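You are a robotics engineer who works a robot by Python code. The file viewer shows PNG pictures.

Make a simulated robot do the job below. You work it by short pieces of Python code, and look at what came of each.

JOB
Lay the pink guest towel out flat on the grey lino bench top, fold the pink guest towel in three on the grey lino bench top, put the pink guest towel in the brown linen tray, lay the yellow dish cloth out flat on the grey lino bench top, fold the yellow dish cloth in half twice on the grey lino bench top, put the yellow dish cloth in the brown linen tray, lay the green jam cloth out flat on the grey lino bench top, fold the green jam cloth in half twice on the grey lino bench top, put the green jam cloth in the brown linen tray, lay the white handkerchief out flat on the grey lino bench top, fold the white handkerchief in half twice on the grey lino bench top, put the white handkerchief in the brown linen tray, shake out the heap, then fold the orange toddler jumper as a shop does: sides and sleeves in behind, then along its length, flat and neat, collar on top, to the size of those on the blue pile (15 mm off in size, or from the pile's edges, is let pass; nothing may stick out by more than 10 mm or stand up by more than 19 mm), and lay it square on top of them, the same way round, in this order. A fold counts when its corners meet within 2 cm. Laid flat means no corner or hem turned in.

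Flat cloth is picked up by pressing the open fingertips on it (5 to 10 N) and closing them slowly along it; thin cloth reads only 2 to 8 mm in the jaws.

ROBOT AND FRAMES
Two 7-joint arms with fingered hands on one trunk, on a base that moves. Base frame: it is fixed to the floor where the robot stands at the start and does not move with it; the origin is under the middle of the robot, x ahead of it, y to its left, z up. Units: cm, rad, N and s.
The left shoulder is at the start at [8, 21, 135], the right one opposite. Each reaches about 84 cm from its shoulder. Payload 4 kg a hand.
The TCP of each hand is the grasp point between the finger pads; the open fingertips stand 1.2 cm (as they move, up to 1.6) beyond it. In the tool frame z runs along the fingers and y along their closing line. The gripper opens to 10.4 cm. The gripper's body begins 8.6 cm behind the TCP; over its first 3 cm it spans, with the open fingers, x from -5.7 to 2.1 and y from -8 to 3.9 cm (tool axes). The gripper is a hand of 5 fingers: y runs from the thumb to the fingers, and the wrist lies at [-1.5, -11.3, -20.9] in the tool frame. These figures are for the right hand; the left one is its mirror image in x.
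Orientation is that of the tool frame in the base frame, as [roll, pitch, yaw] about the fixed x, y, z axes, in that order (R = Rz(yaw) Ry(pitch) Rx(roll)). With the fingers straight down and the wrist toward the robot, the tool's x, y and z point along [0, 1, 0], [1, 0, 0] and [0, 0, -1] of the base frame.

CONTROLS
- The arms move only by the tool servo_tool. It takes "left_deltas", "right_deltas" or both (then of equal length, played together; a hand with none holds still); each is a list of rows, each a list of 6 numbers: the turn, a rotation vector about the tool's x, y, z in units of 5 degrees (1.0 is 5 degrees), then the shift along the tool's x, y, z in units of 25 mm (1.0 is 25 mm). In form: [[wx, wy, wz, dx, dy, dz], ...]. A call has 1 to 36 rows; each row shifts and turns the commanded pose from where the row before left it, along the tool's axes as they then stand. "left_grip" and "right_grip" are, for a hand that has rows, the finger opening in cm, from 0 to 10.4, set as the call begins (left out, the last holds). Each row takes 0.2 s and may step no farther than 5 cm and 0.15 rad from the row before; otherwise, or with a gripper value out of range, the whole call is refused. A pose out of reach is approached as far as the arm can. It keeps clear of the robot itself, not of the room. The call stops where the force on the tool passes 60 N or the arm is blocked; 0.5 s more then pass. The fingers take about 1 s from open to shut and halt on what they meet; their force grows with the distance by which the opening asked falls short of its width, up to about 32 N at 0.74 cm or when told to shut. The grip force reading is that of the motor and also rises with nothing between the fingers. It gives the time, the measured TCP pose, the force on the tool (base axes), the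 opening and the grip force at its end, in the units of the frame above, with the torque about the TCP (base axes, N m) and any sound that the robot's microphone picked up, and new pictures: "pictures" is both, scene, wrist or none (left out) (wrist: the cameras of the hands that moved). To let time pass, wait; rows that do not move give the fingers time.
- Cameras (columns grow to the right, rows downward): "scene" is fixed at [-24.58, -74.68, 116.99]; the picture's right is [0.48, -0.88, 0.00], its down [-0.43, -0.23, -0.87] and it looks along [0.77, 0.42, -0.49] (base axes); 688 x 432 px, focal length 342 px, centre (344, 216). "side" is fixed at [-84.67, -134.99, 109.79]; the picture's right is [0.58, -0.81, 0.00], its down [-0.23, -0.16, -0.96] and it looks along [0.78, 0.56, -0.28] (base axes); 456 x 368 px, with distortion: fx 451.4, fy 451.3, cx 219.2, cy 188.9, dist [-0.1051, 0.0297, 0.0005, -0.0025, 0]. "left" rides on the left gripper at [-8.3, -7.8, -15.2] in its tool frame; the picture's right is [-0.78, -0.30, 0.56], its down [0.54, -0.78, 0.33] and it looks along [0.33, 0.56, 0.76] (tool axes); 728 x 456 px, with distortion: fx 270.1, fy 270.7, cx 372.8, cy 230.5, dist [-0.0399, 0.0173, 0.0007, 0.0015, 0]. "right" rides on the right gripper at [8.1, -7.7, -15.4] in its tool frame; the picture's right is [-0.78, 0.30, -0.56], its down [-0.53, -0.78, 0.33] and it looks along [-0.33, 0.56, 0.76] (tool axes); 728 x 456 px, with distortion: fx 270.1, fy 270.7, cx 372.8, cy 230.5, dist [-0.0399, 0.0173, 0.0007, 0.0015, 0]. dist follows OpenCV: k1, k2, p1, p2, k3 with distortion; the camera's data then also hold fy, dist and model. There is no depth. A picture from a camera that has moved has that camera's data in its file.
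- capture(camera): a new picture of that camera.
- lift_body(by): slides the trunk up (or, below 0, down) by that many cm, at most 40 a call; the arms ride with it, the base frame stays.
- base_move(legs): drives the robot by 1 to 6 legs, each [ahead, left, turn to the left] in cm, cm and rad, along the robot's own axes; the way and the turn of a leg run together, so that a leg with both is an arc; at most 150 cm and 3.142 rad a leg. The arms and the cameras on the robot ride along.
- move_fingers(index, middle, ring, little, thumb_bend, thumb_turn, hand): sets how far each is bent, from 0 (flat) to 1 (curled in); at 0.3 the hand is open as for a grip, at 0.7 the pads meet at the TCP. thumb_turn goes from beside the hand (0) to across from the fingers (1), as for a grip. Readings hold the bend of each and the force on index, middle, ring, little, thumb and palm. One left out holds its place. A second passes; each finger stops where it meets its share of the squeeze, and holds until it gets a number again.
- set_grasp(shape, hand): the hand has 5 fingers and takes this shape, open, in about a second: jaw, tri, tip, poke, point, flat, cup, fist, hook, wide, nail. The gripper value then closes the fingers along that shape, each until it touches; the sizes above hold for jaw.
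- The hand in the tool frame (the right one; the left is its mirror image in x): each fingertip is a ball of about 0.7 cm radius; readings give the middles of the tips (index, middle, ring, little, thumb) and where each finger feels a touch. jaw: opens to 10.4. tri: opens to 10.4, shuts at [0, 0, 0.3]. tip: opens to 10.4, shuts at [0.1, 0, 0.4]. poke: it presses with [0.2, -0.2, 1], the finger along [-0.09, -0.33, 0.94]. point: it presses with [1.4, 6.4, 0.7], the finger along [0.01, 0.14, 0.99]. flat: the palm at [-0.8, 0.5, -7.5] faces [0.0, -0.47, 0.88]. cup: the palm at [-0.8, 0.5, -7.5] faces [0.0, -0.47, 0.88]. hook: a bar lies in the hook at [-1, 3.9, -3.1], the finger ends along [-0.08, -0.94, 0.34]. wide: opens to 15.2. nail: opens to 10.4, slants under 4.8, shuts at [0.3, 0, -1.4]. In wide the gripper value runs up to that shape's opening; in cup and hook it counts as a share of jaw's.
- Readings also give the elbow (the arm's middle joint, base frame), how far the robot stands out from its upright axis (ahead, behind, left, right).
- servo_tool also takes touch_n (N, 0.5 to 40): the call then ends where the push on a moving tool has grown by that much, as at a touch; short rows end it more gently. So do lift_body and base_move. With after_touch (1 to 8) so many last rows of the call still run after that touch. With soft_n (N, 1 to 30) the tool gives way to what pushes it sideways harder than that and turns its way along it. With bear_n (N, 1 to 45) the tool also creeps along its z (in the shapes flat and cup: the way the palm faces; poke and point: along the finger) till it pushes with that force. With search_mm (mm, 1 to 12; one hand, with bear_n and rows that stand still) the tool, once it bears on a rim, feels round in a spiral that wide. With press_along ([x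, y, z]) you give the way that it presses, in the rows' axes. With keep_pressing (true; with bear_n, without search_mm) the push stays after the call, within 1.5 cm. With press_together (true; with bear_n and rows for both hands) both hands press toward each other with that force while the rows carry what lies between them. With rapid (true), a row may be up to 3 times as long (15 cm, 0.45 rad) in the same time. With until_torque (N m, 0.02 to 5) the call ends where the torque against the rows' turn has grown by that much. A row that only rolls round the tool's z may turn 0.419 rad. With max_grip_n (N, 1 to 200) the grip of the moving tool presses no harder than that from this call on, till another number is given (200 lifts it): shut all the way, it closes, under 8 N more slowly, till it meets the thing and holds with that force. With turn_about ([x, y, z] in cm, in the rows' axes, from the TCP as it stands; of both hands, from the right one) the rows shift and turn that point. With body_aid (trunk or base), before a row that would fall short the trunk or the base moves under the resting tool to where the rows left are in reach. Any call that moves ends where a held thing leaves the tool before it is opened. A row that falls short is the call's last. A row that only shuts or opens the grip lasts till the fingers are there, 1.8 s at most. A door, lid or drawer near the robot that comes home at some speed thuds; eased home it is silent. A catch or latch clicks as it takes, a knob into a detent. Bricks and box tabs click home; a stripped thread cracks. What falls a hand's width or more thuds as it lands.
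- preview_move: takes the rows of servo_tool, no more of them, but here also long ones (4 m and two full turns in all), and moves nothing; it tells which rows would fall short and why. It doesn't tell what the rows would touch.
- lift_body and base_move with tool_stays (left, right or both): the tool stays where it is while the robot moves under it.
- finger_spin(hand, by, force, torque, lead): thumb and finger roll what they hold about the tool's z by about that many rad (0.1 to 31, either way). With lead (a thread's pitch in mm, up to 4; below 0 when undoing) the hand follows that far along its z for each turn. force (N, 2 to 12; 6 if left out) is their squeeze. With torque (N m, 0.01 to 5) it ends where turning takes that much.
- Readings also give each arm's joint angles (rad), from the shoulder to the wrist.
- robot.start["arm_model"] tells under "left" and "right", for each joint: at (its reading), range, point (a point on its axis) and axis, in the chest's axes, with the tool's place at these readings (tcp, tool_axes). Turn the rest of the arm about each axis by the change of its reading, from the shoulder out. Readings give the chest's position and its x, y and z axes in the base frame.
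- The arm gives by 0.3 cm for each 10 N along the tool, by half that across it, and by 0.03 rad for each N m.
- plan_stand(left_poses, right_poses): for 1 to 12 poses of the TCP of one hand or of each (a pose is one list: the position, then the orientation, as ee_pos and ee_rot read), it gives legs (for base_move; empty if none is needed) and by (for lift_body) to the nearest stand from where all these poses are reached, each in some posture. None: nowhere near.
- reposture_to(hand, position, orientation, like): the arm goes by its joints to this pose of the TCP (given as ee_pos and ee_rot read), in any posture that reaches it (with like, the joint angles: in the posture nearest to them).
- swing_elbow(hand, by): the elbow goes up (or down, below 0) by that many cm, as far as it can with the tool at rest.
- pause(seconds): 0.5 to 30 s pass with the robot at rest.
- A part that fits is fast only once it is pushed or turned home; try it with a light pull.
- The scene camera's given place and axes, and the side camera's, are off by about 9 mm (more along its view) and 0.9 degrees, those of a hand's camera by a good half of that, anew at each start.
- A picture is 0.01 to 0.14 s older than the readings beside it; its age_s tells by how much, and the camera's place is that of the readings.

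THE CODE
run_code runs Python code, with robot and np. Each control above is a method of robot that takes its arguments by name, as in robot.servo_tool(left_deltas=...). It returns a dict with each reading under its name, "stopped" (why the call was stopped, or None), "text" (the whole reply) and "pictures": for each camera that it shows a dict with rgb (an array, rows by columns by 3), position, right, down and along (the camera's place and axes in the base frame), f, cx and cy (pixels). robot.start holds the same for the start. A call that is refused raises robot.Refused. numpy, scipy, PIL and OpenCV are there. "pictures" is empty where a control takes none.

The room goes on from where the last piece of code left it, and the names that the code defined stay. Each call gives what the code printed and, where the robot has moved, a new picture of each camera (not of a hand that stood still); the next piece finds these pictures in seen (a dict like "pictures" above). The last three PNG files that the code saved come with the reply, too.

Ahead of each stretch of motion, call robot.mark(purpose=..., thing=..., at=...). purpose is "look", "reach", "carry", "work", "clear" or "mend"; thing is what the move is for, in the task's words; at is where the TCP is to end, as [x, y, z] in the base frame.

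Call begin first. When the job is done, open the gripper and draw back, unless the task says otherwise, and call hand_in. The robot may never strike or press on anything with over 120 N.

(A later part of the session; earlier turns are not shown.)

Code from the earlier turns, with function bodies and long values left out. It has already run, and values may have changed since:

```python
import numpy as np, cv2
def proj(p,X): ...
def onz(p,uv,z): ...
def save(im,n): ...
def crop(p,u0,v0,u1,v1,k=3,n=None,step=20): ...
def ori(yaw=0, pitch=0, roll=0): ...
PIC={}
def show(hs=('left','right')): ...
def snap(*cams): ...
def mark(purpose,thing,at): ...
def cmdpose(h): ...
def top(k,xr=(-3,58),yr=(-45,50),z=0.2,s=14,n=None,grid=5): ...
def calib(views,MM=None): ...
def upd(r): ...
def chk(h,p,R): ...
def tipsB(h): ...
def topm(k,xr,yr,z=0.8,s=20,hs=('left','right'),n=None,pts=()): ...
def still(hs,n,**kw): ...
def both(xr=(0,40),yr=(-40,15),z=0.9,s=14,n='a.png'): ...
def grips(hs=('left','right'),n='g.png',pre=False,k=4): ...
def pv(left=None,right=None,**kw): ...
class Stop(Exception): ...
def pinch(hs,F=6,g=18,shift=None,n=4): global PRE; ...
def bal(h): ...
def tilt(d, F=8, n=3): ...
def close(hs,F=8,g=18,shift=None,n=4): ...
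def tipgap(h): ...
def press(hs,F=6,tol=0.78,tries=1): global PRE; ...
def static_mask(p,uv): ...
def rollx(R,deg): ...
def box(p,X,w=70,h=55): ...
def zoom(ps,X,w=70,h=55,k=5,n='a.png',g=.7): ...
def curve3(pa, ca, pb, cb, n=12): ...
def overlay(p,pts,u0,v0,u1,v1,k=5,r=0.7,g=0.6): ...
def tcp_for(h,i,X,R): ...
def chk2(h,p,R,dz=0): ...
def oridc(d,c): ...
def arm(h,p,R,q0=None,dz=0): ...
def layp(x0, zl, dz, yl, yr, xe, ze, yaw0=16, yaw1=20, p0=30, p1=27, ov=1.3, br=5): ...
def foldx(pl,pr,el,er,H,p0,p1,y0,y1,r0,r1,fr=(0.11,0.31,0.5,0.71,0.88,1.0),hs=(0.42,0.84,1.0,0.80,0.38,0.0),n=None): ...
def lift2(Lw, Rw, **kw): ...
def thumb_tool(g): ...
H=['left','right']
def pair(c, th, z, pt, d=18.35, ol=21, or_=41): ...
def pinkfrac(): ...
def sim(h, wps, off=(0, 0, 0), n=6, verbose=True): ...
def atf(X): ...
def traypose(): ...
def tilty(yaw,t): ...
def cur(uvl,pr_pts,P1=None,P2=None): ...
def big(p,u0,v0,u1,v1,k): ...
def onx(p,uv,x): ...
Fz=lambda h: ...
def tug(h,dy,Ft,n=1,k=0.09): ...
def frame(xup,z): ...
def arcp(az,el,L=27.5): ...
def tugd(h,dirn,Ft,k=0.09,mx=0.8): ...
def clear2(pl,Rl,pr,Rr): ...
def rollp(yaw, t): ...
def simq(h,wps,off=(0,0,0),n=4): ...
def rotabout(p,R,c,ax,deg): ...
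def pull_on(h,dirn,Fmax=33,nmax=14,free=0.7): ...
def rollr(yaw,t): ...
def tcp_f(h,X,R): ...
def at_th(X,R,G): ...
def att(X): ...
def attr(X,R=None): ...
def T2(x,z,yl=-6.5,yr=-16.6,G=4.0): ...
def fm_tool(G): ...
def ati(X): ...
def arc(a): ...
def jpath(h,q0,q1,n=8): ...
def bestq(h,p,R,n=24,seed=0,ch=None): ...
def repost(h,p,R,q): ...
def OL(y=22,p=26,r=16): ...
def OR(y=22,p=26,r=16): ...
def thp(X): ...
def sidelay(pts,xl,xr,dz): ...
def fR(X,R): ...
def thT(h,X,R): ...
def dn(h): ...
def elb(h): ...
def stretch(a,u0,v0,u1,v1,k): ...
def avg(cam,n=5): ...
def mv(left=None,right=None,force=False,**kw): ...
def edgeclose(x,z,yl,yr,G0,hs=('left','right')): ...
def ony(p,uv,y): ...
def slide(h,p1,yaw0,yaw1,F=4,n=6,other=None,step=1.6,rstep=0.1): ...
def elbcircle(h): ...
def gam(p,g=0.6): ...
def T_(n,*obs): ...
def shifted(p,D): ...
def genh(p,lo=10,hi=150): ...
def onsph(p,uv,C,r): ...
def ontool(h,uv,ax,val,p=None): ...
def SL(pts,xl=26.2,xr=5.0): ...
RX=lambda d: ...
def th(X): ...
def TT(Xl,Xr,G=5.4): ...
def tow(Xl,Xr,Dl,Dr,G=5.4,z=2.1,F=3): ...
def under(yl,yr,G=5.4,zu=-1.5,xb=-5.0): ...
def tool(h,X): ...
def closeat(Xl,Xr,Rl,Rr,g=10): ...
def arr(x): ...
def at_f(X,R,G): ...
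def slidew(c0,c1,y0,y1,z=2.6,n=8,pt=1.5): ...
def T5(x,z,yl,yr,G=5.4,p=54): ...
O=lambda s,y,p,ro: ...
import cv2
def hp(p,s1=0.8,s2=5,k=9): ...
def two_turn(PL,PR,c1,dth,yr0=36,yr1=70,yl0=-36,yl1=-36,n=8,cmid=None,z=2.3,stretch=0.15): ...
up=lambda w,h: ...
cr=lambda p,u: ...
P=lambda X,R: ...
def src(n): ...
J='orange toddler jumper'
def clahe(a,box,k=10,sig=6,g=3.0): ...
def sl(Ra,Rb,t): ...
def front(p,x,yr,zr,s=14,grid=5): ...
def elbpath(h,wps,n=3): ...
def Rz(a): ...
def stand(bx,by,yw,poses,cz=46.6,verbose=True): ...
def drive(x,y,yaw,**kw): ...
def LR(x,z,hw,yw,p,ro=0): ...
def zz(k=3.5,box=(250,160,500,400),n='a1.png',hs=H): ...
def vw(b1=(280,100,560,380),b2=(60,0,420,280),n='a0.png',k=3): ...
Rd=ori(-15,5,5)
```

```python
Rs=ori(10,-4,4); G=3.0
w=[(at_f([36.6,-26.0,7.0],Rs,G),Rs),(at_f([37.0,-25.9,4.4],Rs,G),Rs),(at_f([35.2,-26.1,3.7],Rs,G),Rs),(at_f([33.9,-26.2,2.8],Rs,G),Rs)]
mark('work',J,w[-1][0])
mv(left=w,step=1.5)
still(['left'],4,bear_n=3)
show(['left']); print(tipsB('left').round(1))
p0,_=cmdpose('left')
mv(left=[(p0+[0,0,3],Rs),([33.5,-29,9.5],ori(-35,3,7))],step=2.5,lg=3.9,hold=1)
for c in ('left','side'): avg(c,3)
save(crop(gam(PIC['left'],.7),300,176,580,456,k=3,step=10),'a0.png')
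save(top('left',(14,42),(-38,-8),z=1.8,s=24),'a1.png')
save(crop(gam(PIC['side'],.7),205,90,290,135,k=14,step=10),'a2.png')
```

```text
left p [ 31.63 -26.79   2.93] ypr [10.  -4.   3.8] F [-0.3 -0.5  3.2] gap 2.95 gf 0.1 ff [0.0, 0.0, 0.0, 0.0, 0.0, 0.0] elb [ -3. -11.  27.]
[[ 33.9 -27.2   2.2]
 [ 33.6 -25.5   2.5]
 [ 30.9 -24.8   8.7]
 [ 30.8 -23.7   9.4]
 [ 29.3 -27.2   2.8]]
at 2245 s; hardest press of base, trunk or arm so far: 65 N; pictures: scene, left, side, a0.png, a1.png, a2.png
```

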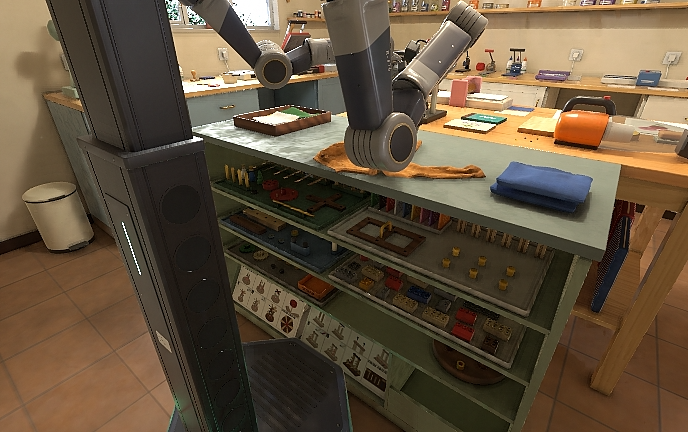

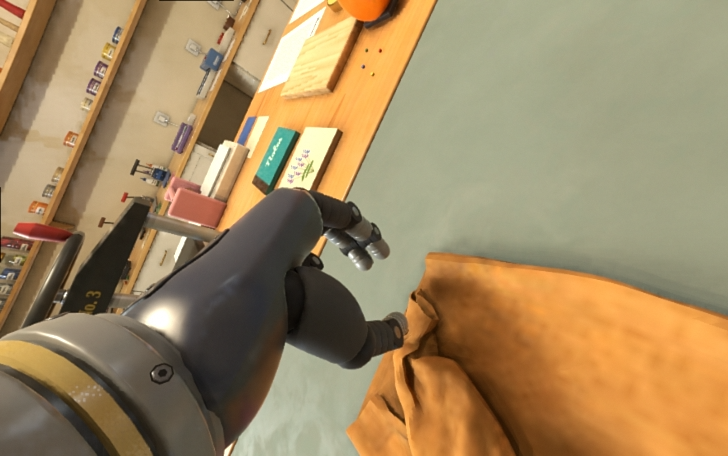

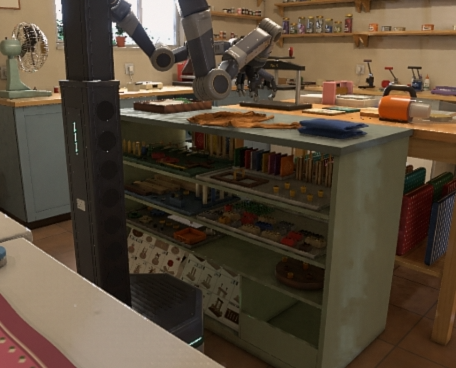

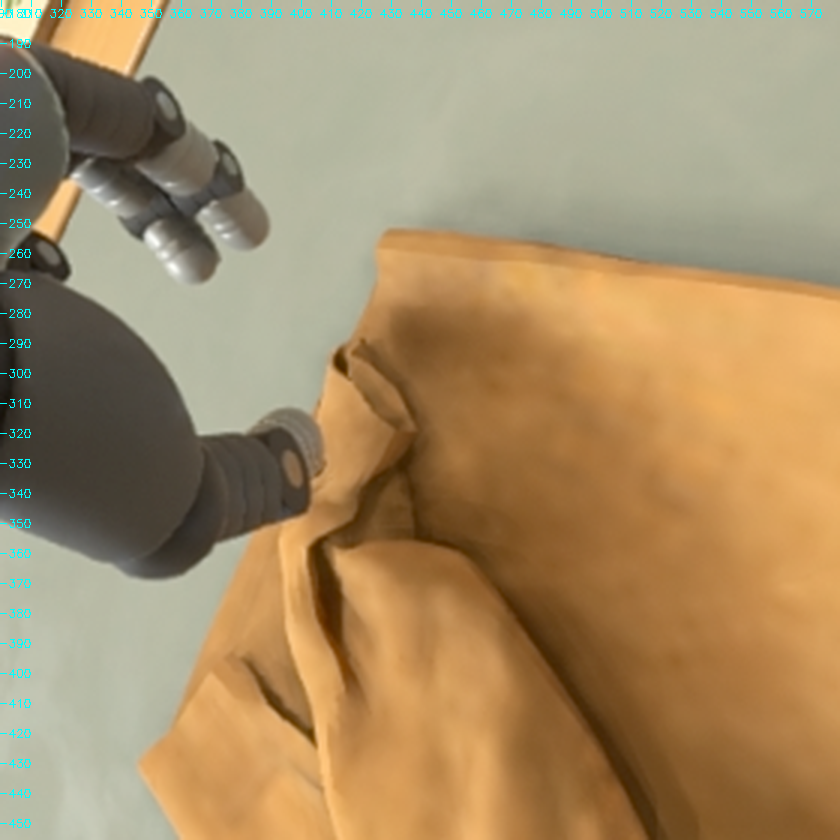

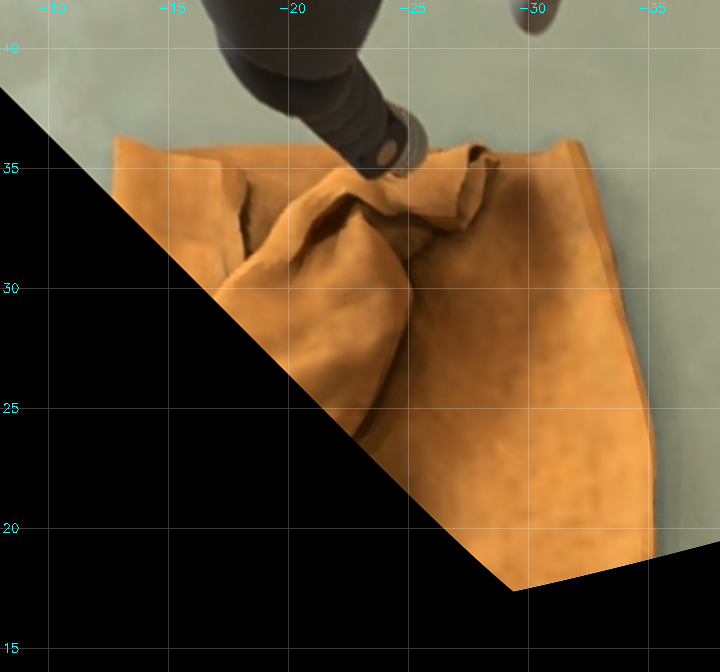

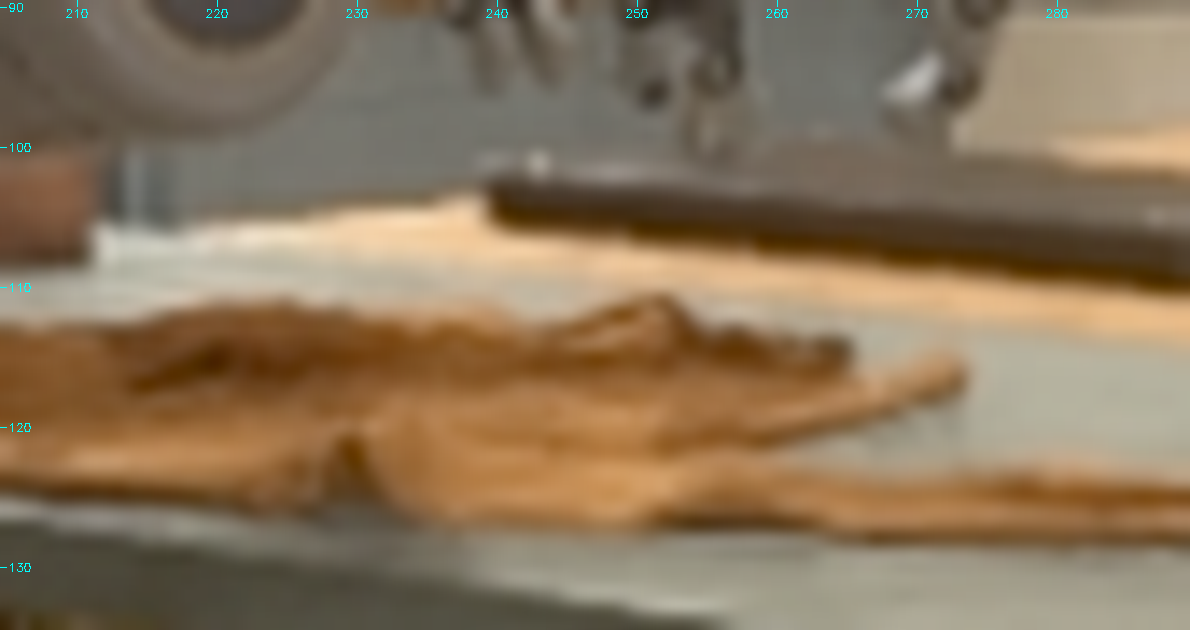

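```python
J_R9=PIC['right']; J_L9=PIC['left']
mark('reach',J,[34,-33,2.3])
drive(-30.6,-28,-9,tool_stays='both')
show()
for c in ('left','right'): avg(c,3)
save(np.hstack([top('left',(-4,40),(-60,-8),z=1.2,s=16),top('right',(-4,40),(-60,-8),z=1.2,s=16)]),'a1.png')
save(crop(gam(PIC['right'],.8),230,130,430,380,k=4,step=10),'a0.png')
```

```text
base None [-30.6 -27.9  46.5] -9.1
left p [ 33.69 -28.86   9.44] ypr [-35.    2.9   7. ] F [ 0.3 -0.5 -0.7] gap 3.93 gf 0.0 ff [0.1, 0.1, 0.1, 0.1, 0.0, 0.0] elb [ -3. -10.  21.]
right p [  8.99 -40.04  12.99] ypr [71.8 -0.  -0.2] F [0.4 0.8 0.1] gap 4.16 gf 0.1 ff [0.0, 0.0, 0.1, 0.0, 0.0, 0.1] elb [-19. -55.  18.]
at 2247 s; hardest press of base, trunk or arm so far: 65 N; pictures: scene, side, a1.png, a0.png
```

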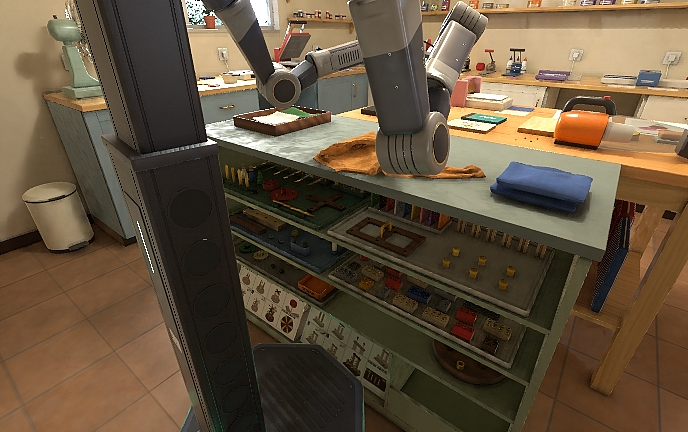

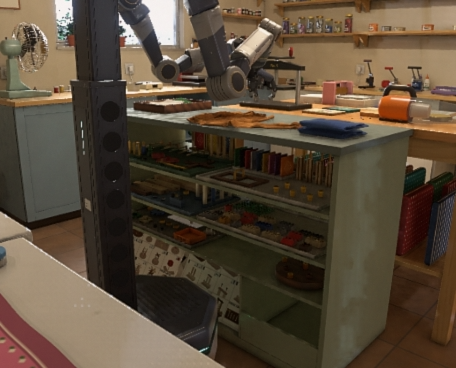

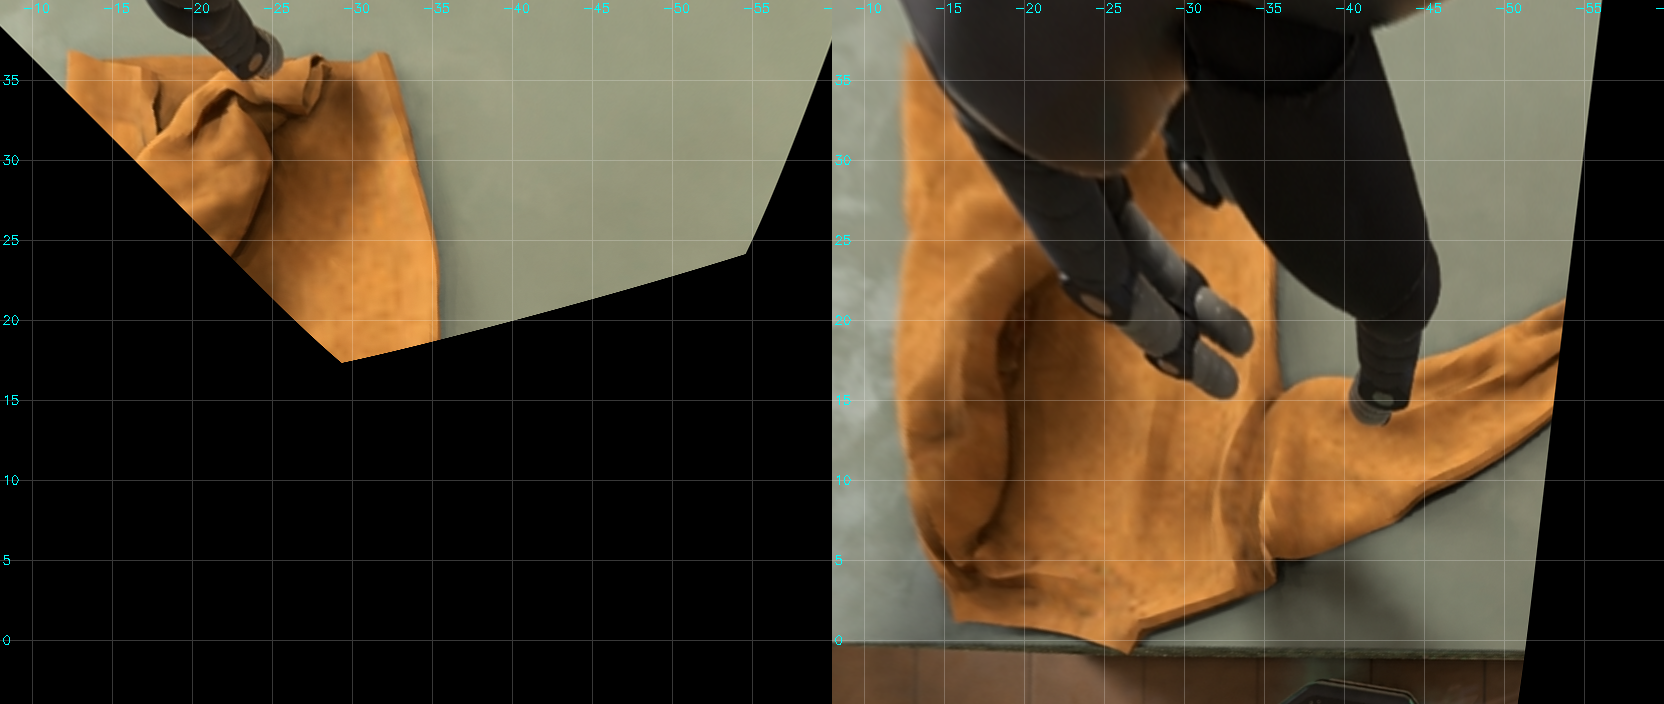

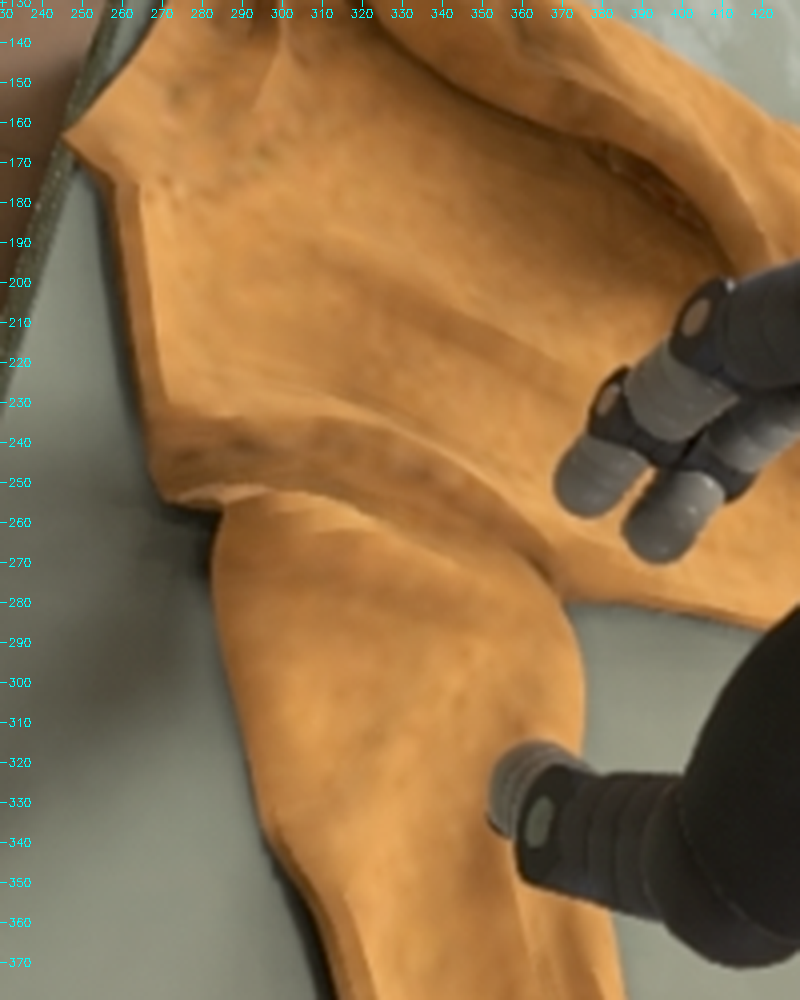

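```python
RlF=ori(-80,0,8); RrF=ori(76,0,0)
mark('reach',J,[13.2,-35.8,2.4])
mv(left=[([34.5,-32.3,8.5],ori(-62,1,8)),([34.6,-33.6,6],RlF)],right=[([12,-37.5,9.5],ori(74,0)),([13.2,-35.9,6],RrF)],lg=3.4,rg=3.6,step=2.5)
show()
for c in ('left','right'): avg(c,3)
def mk(h,pts,box,k=4):
    im=crop(gam(PIC[h],.75),*box,k=k,step=20).copy()
    for X in pts:
        u,v=proj(PIC[h],np.array(X,float)); cv2.circle(im,(int((u-box[0]+.5)*k),int((v-box[1]+.5)*k)),5,(0,0,255),2)
    return im
def feet(h,z): 
    t=tipsB(h)[[0,1,4]].copy(); t[:,2]=z; return t
save(np.hstack([mk('left',feet('left',1.2),(310,190,530,410)),mk('right',feet('right',1.6),(230,170,450,390))]),'a0.png')
print(feet('left',1).round(1),feet('right',1).round(1))
```

```text
left p [ 34.55 -33.76   5.95] ypr [-80.    0.4   7.8] F [-0.1  0.4 -0.4] gap 3.5 gf 0.1 ff [0.0, 0.0, 0.1, 0.0, 0.1, 0.1] elb [  3. -12.  27.]
right p [ 13.2  -35.91   5.97] ypr [76.1  0.5  0.1] F [0.4 0.4 0.2] gap 3.78 gf 0.0 ff [0.1, 0.1, 0.1, 0.0, 0.0, 0.0] elb [-16. -55.  18.]
[[ 34.1 -36.2   1. ]
 [ 35.8 -36.1   1. ]
 [ 34.2 -31.2   1. ]] [[ 12.9 -33.2   1. ]
 [ 14.7 -33.6   1. ]
 [ 12.6 -38.4   1. ]]
at 2249 s; hardest press of base, trunk or arm so far: 65 N; pictures: scene, right, left, side, a0.png
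```

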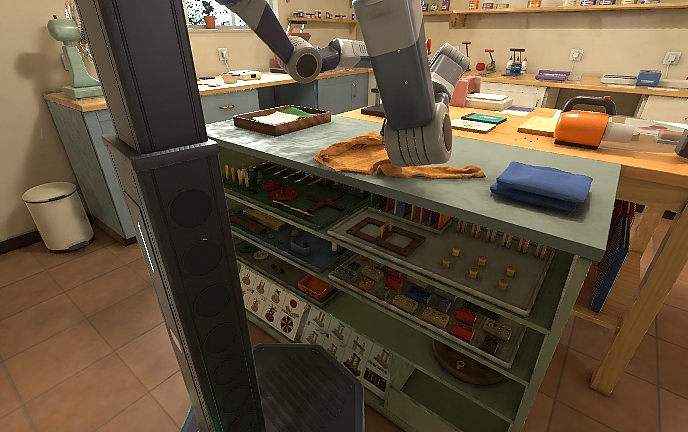

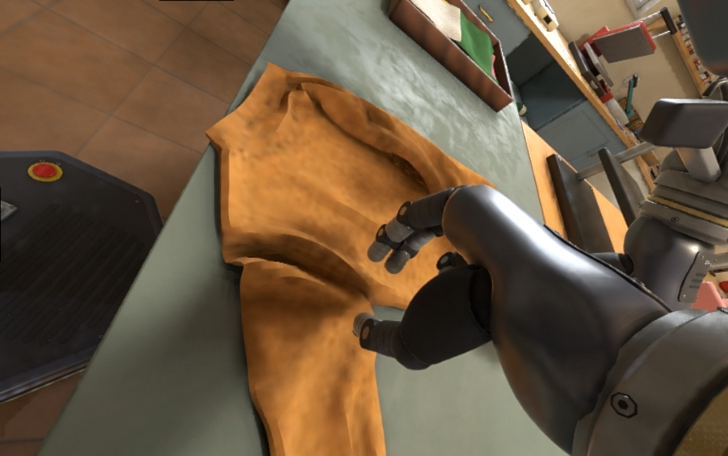

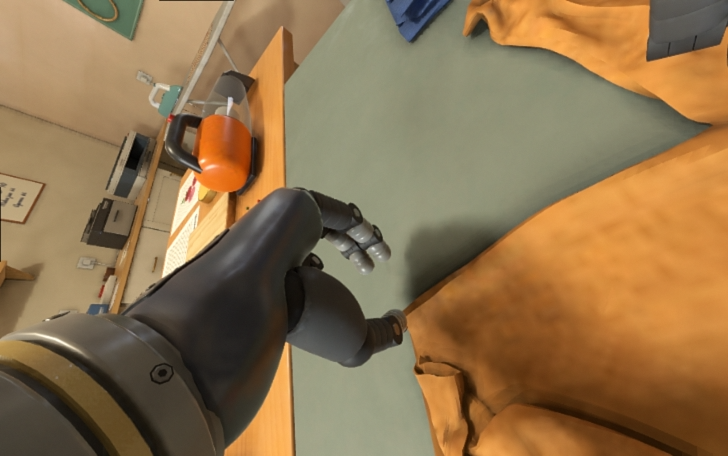

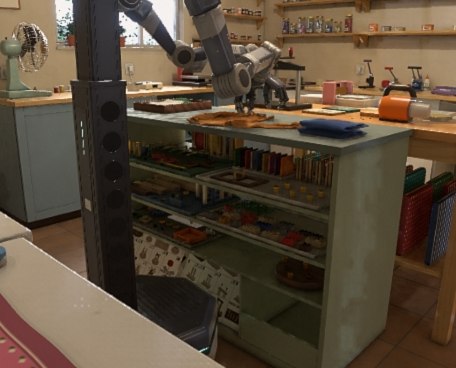

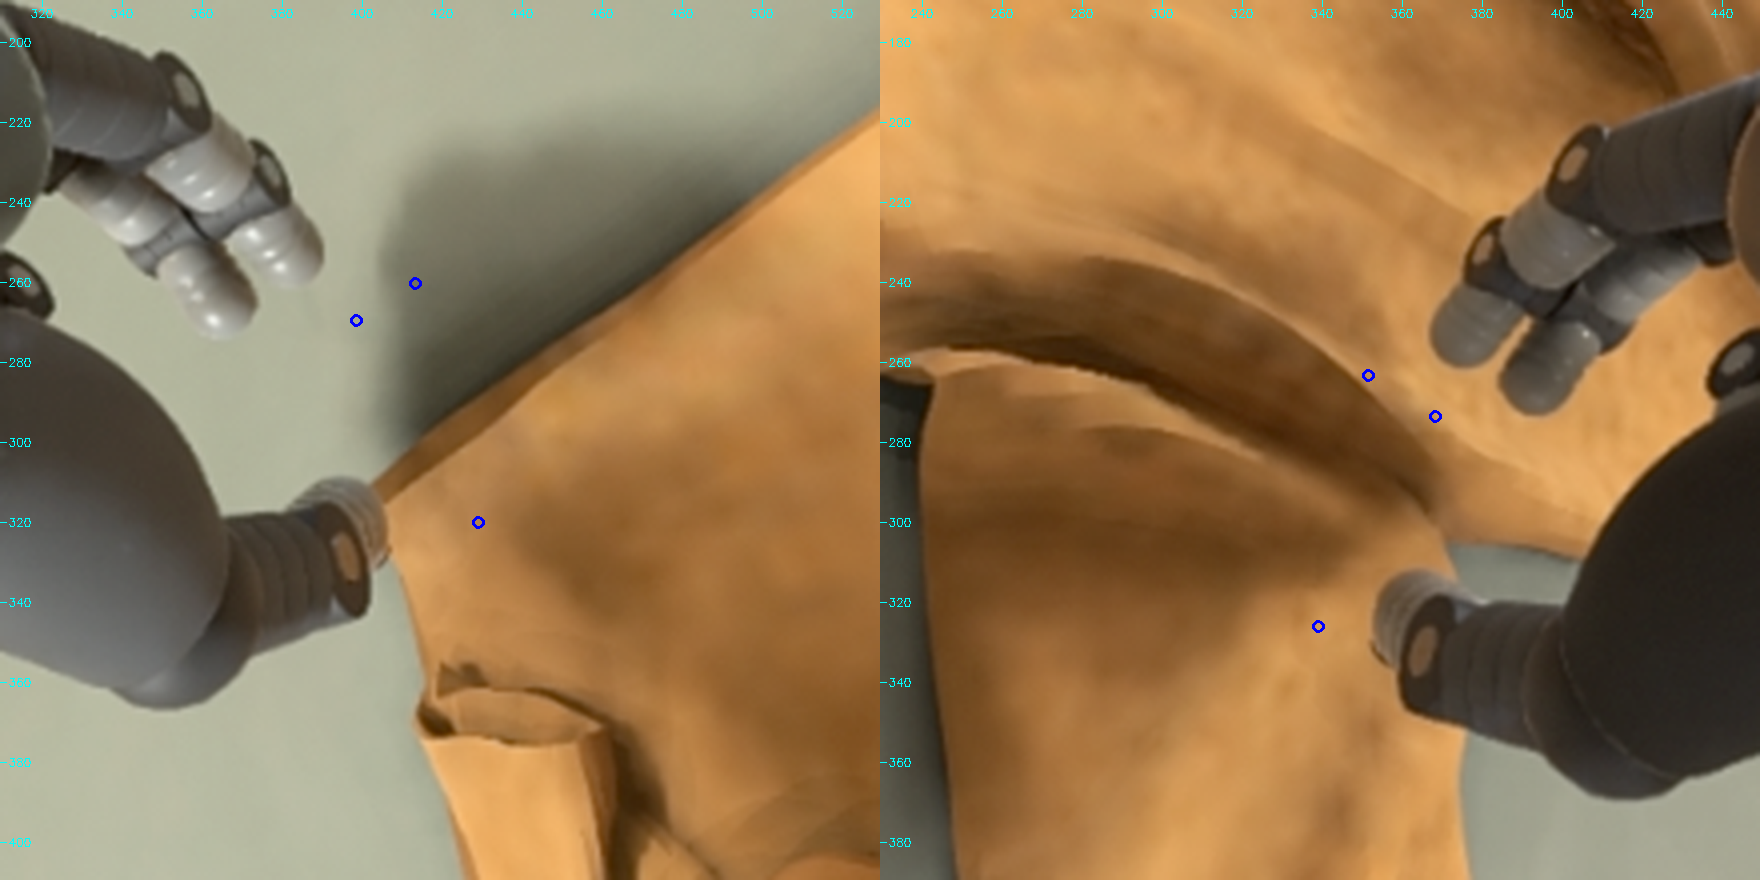

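```python
RlF=ori(-80,0,5)
mv(left=[([34.6,-33.8,2.45],RlF)],right=[([13.8,-35.9,2.6],RrF)],step=1.8)
press(H,F=3.5,tries=0)
close(H,F=3.5,g=11,shift={'left':[-0.25,1.5],'right':[0.1,0.4]},n=7)
still(H,2,max_grip_n=11)
print([tipgap(h) for h in H]); snap('left','right'); zz()
```

```text
bal {'left': (4.0, -0.67, -0.46), 'right': (4.4, 0.75, -0.44)}
left pressed [ 34.66 -33.71   2.35] [-79.9, -0.2, 5.2]
right pressed [ 13.76 -35.92   2.36] [75.8, -0.3, -0.2]
left mid ([1.28, 1.22], (4.1, -0.75, -0.46)) dt 1.9 now [ 34.42 -32.24   2.31] tipgap [1.0, 0.73] gap 0.01 F [0.3, 0.3, 3.2]
right mid ([1.55, 1.72], (2.8, -1.01, -0.86)) dt 1.9 now [ 14.07 -35.56   2.36] tipgap [1.4, 1.63] gap 0.0 F [0.4, 0.6, 2.3]
[[1.0, 0.73], [1.4, 1.63]]
at 2256 s; hardest press of base, trunk or arm so far: 65 N; pictures: scene, right, left, side, a1.png
```

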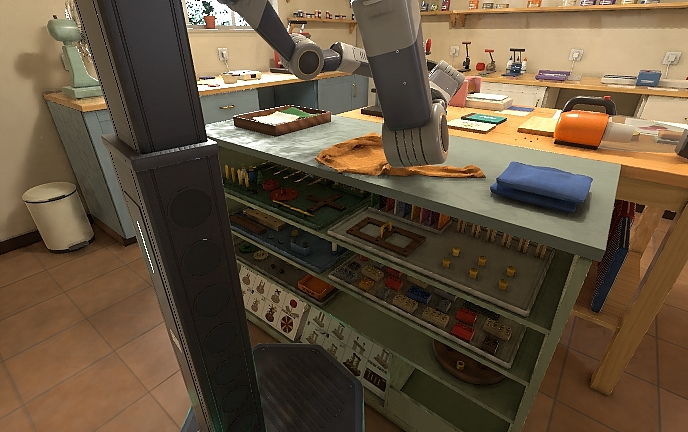

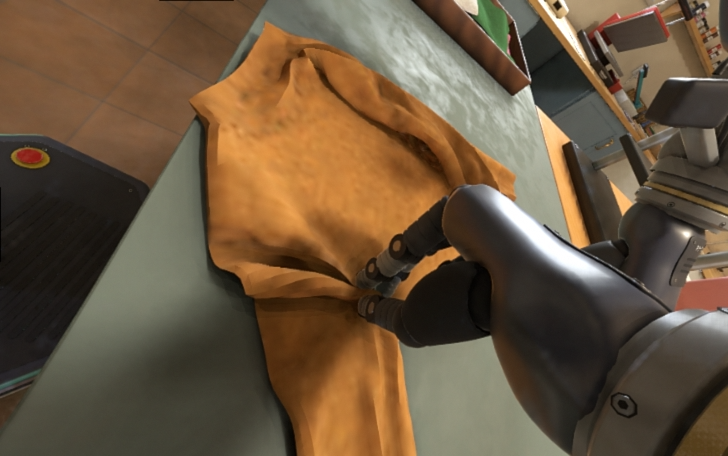

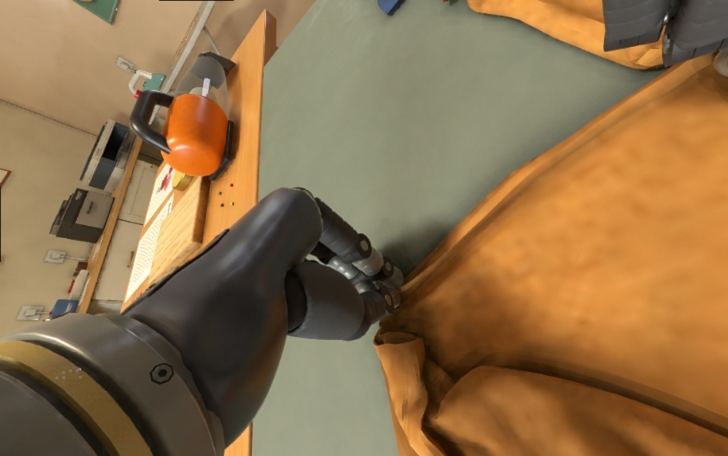

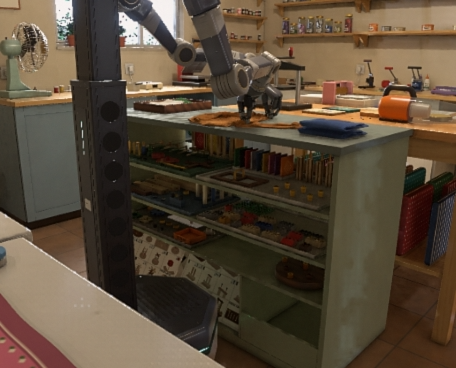

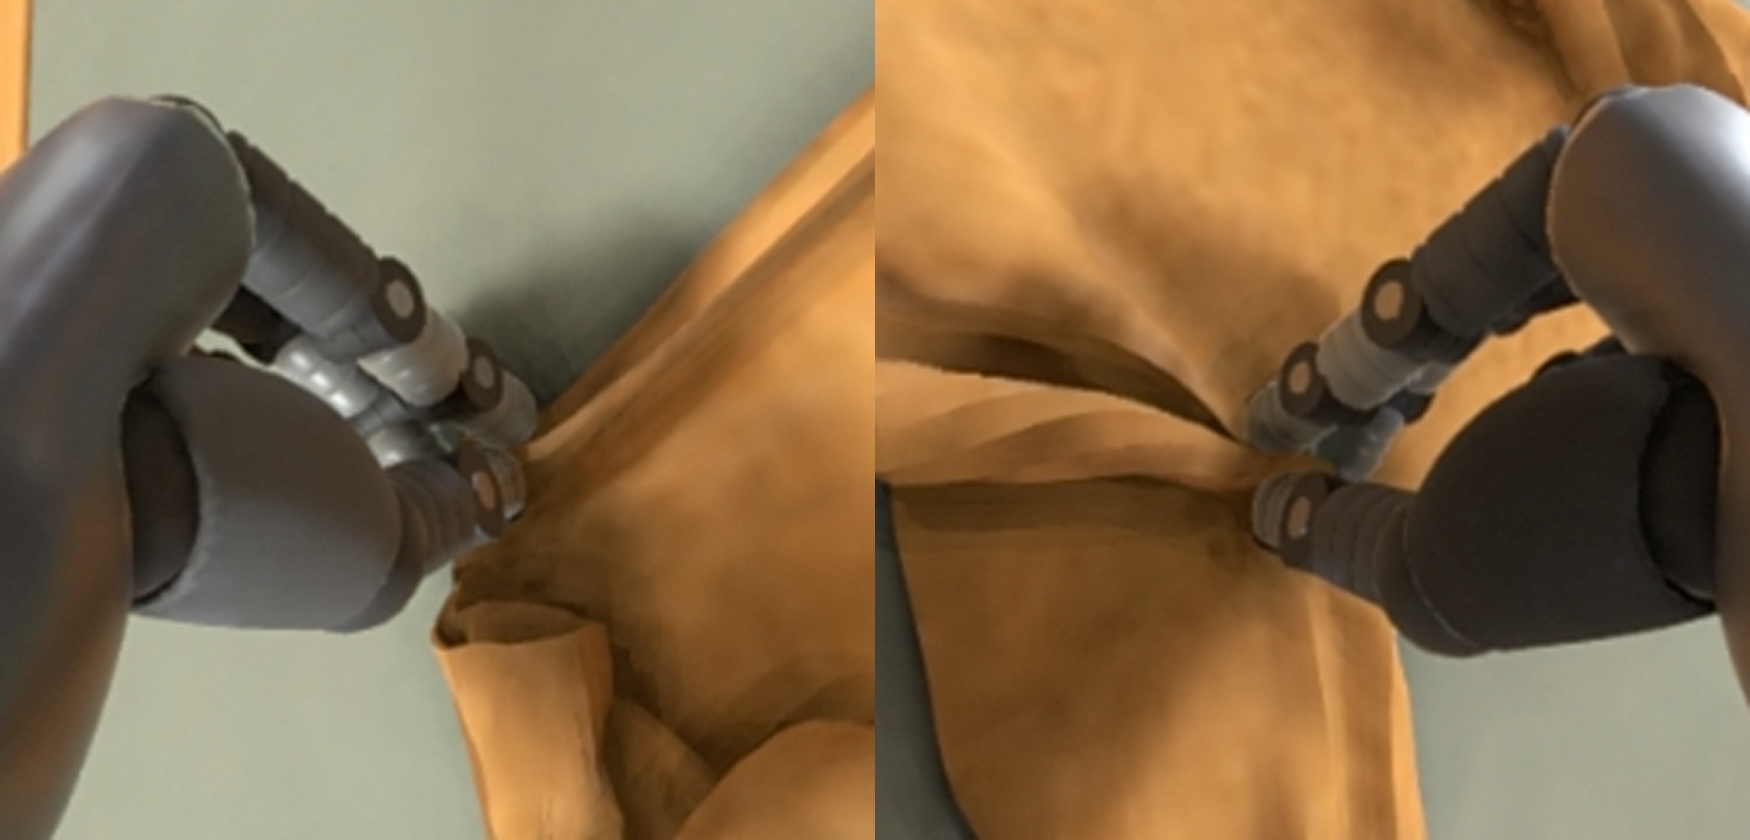

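```python
mark('work',J,[14.2,-25,4.2])
Lw=[([34.45,-31.7,3.7],RlF),([34.5,-30,4.8],RlF),([34.5,-28.2,4.9],RlF)]
Rw=[([14.1,-34.3,4.8],ori(80,0)),([14.2,-30.5,7.0],ori(88,0)),([14.25,-26.8,6.6],ori(95,0))]
mv(left=Lw,right=Rw,step=1.3,hold=2)
show()
for c in ('left','right'): avg(c,3)
both(xr=(-4,40),yr=(-50,-8),z=1.2,s=18,n='a1.png')
```

```text
left p [ 34.45 -28.08   4.76] ypr [-80.   -0.1   4.8] F [-0.1 -0.3  0.3] gap 0.01 gf 10.5 ff [0.0, 0.1, 0.1, 0.0, 0.1, 0.0] elb [ 3. -9. 26.]
right p [ 13.94 -26.76   6.56] ypr [95.   0.1  0.2] F [-0.5 -0.8 -0.2] gap 0.0 gf 11.3 ff [0.1, 0.0, 0.1, 0.1, 0.0, 0.0] elb [ -9. -53.  22.]
at 2258 s; hardest press of base, trunk or arm so far: 65 N; pictures: scene, right, left, side, a1.png
```

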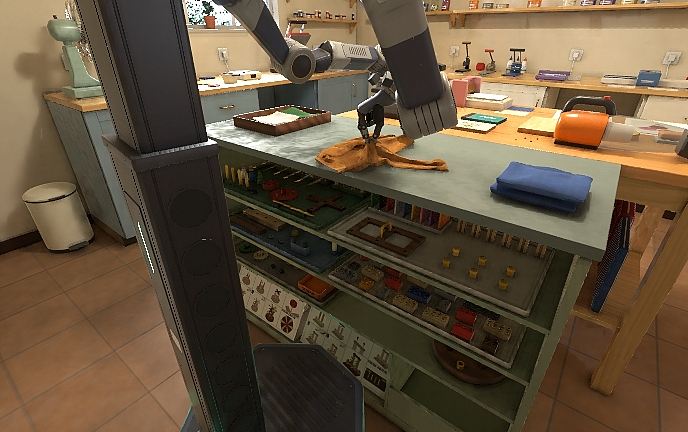

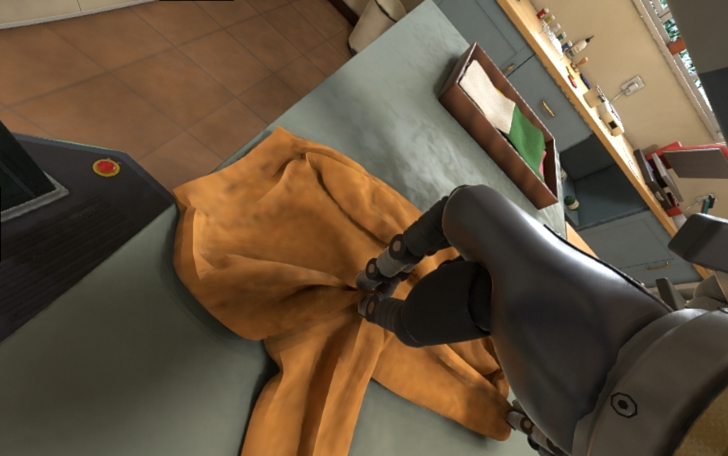

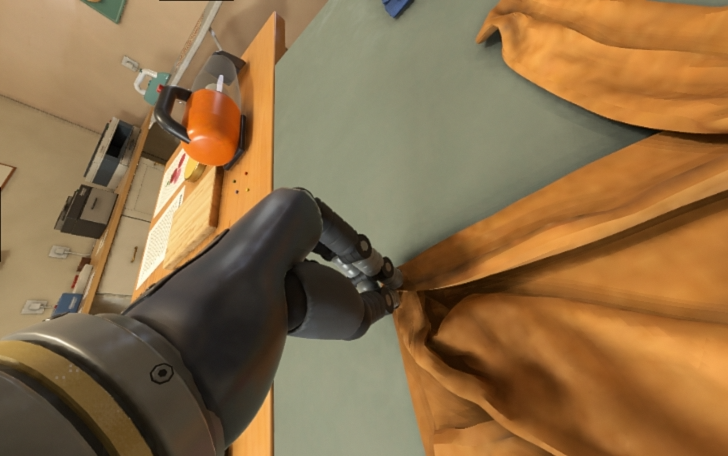

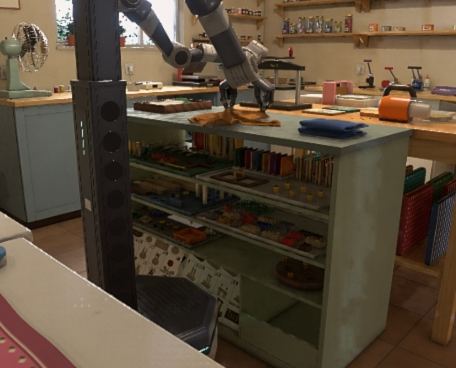

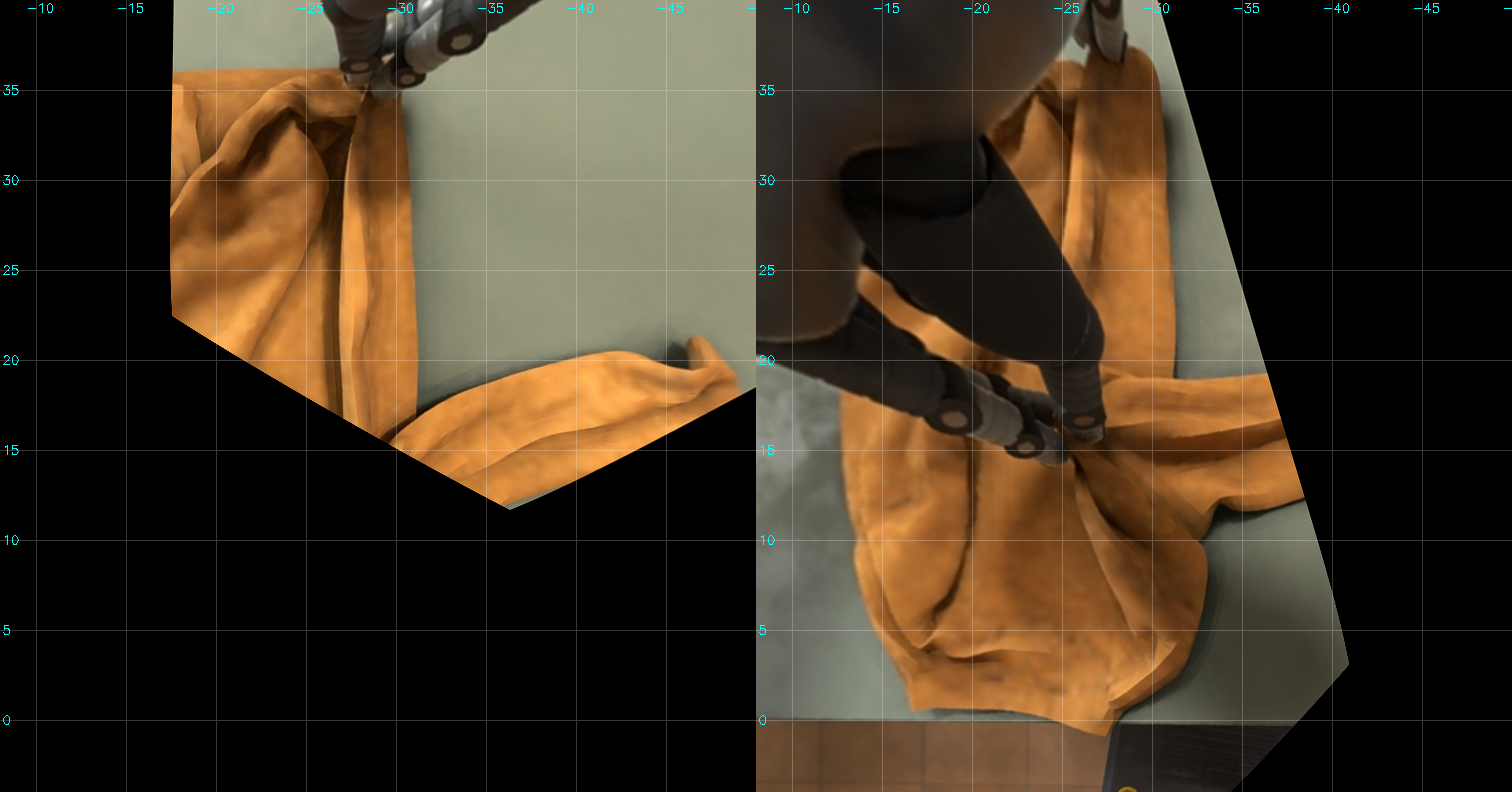

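```python
mark('work',J,[14.1,-22.4,3.9])
Lw=[([34.6,-26.7,4.6],RlF),([34.6,-25.8,4.0],RlF)]
Rw=[([14.1,-24.2,5.6],ori(100,0)),([14.1,-22.5,4.0],ori(104,0))]
mv(left=Lw,right=Rw,step=1.0,hold=2)
show()
for c in ('left','right'): avg(c,3)
both(xr=(-4,40),yr=(-50,-8),z=1.2,s=18,n='a1.png')
```

```text
left p [ 34.64 -25.8    4.16] ypr [-80.    0.1   5.2] F [-0.3 -0.1 -0.1] gap 0.01 gf 10.8 ff [0.0, 0.0, 0.0, 0.0, 0.0, 0.0] elb [ 3. -9. 26.]
right p [ 14.2  -22.59   4.  ] ypr [104.1   0.1  -0.4] F [-0.2 -0.2 -0.2] gap 0.0 gf 10.6 ff [0.0, 0.0, 0.0, 0.0, 0.0, 0.1] elb [ -7. -50.  23.]
at 2260 s; hardest press of base, trunk or arm so far: 65 N; pictures: scene, right, left, side, a1.png
```

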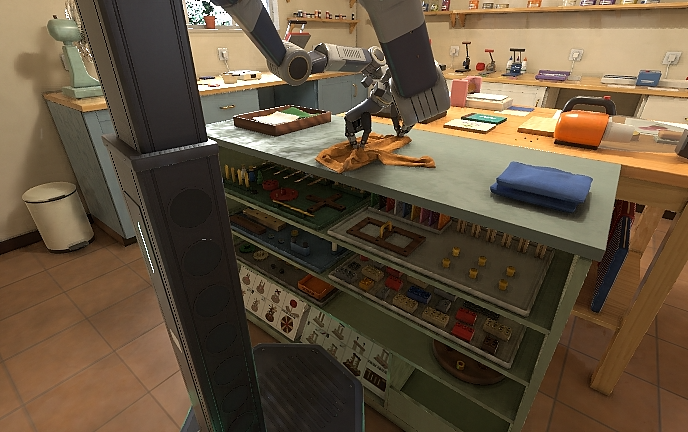

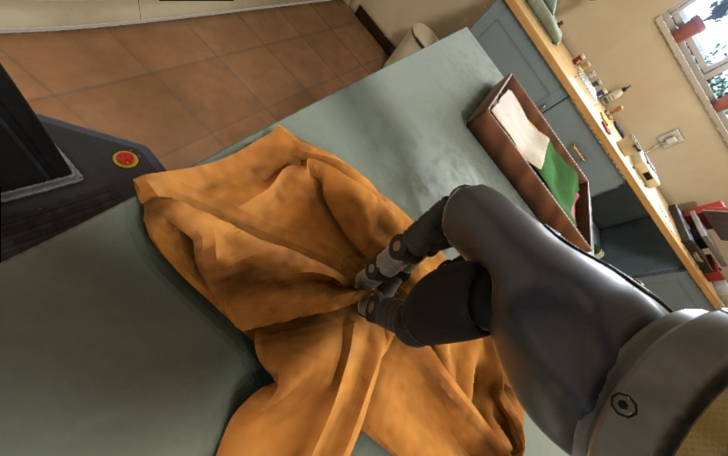

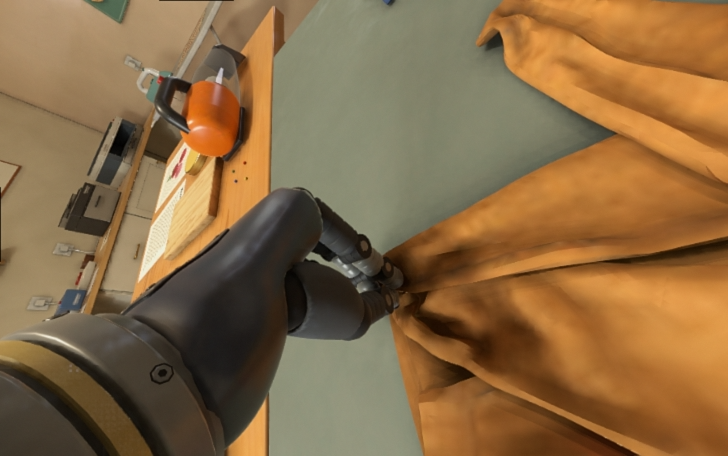

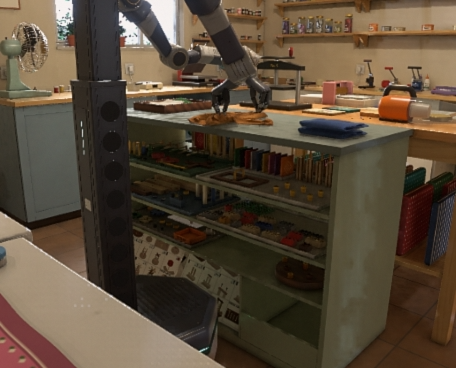

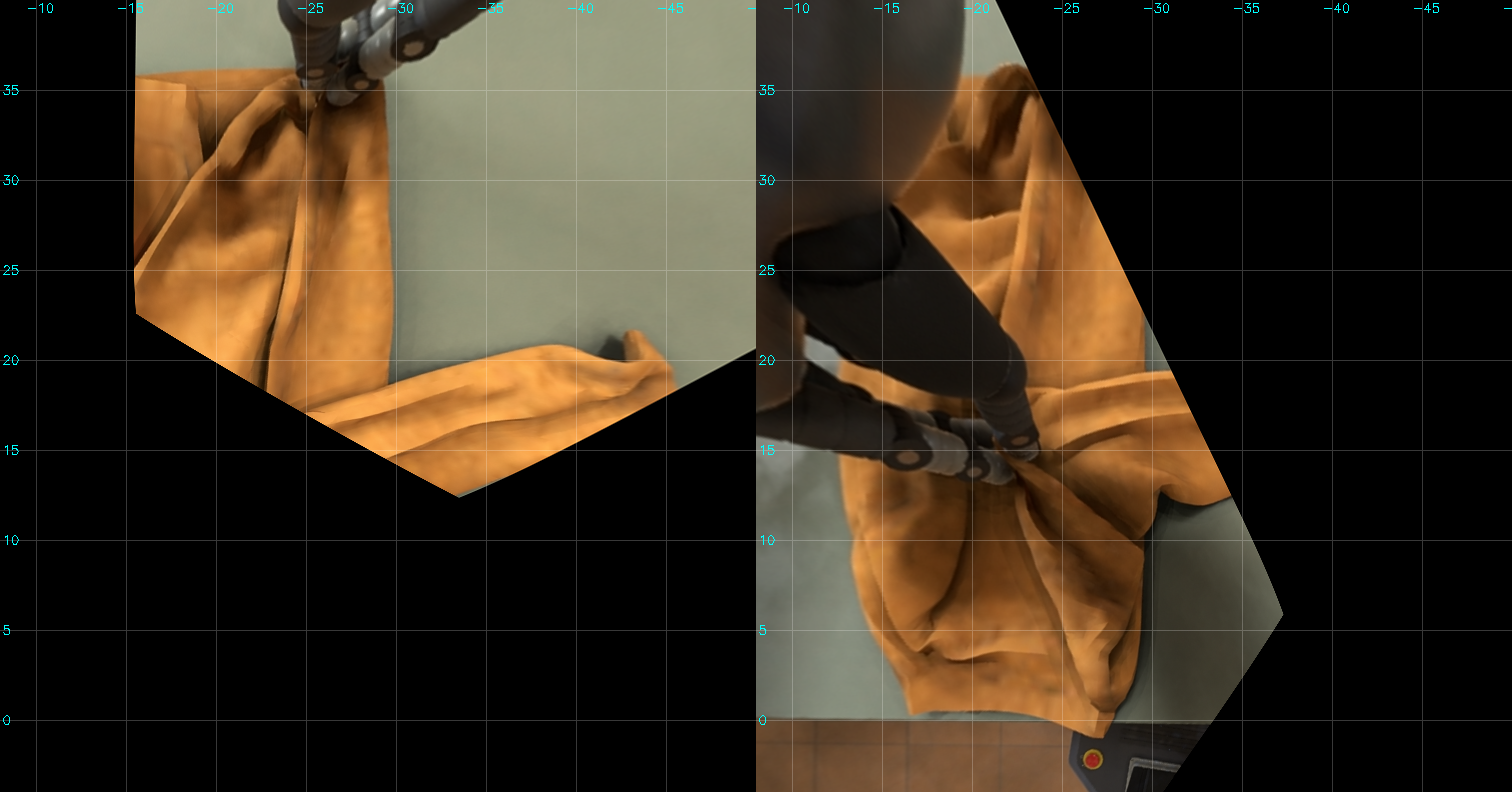

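```python
mark('clear',J,[20,-42,9])
Rl_=ori(-80,-10,5); Rr_=ori(104,8,0)
lift2([([34.6,-24.9,4.25],Rl_),([34.6,-24.2,4.2],Rl_)],[([14.2,-21.9,4.1],Rr_),([14.2,-21.6,4.3],Rr_)],lg=2.4,rg=2.6,step=0.5,ease=False,hold=1)
lift2([([34.6,-24.0,7],Rl_),([33,-19,11],ori(-78,-3,8)),([31,-14,14],ori(-80,3,8))],[([14.2,-21.8,7.5],Rr_),([16,-32,11],ori(60,5)),([19,-42,10],ori(5,3))],step=3.2,hold=1)
show()
for c in ('left','right'): avg(c,3)
both(xr=(-4,40),yr=(-52,-8),z=1.6,s=18,n='a1.png')
```

```text
left p [ 30.97 -13.93  13.91] ypr [-80.    3.    7.7] F [ 0.5 -0.3  0. ] gap 2.4 gf 0.1 ff [0.0, 0.1, 0.0, 0.0, 0.1, 0.0] elb [-1. -3. 23.]
right p [ 18.74 -42.08   9.99] ypr [4.7 3.  0.2] F [ 0.2  0.9 -0.1] gap 2.6 gf 0.1 ff [0.1, 0.1, 0.0, 0.0, 0.1, 0.0] elb [-19. -52.  17.]
at 2265 s; hardest press of base, trunk or arm so far: 65 N; pictures: scene, right, left, side, a1.png
```

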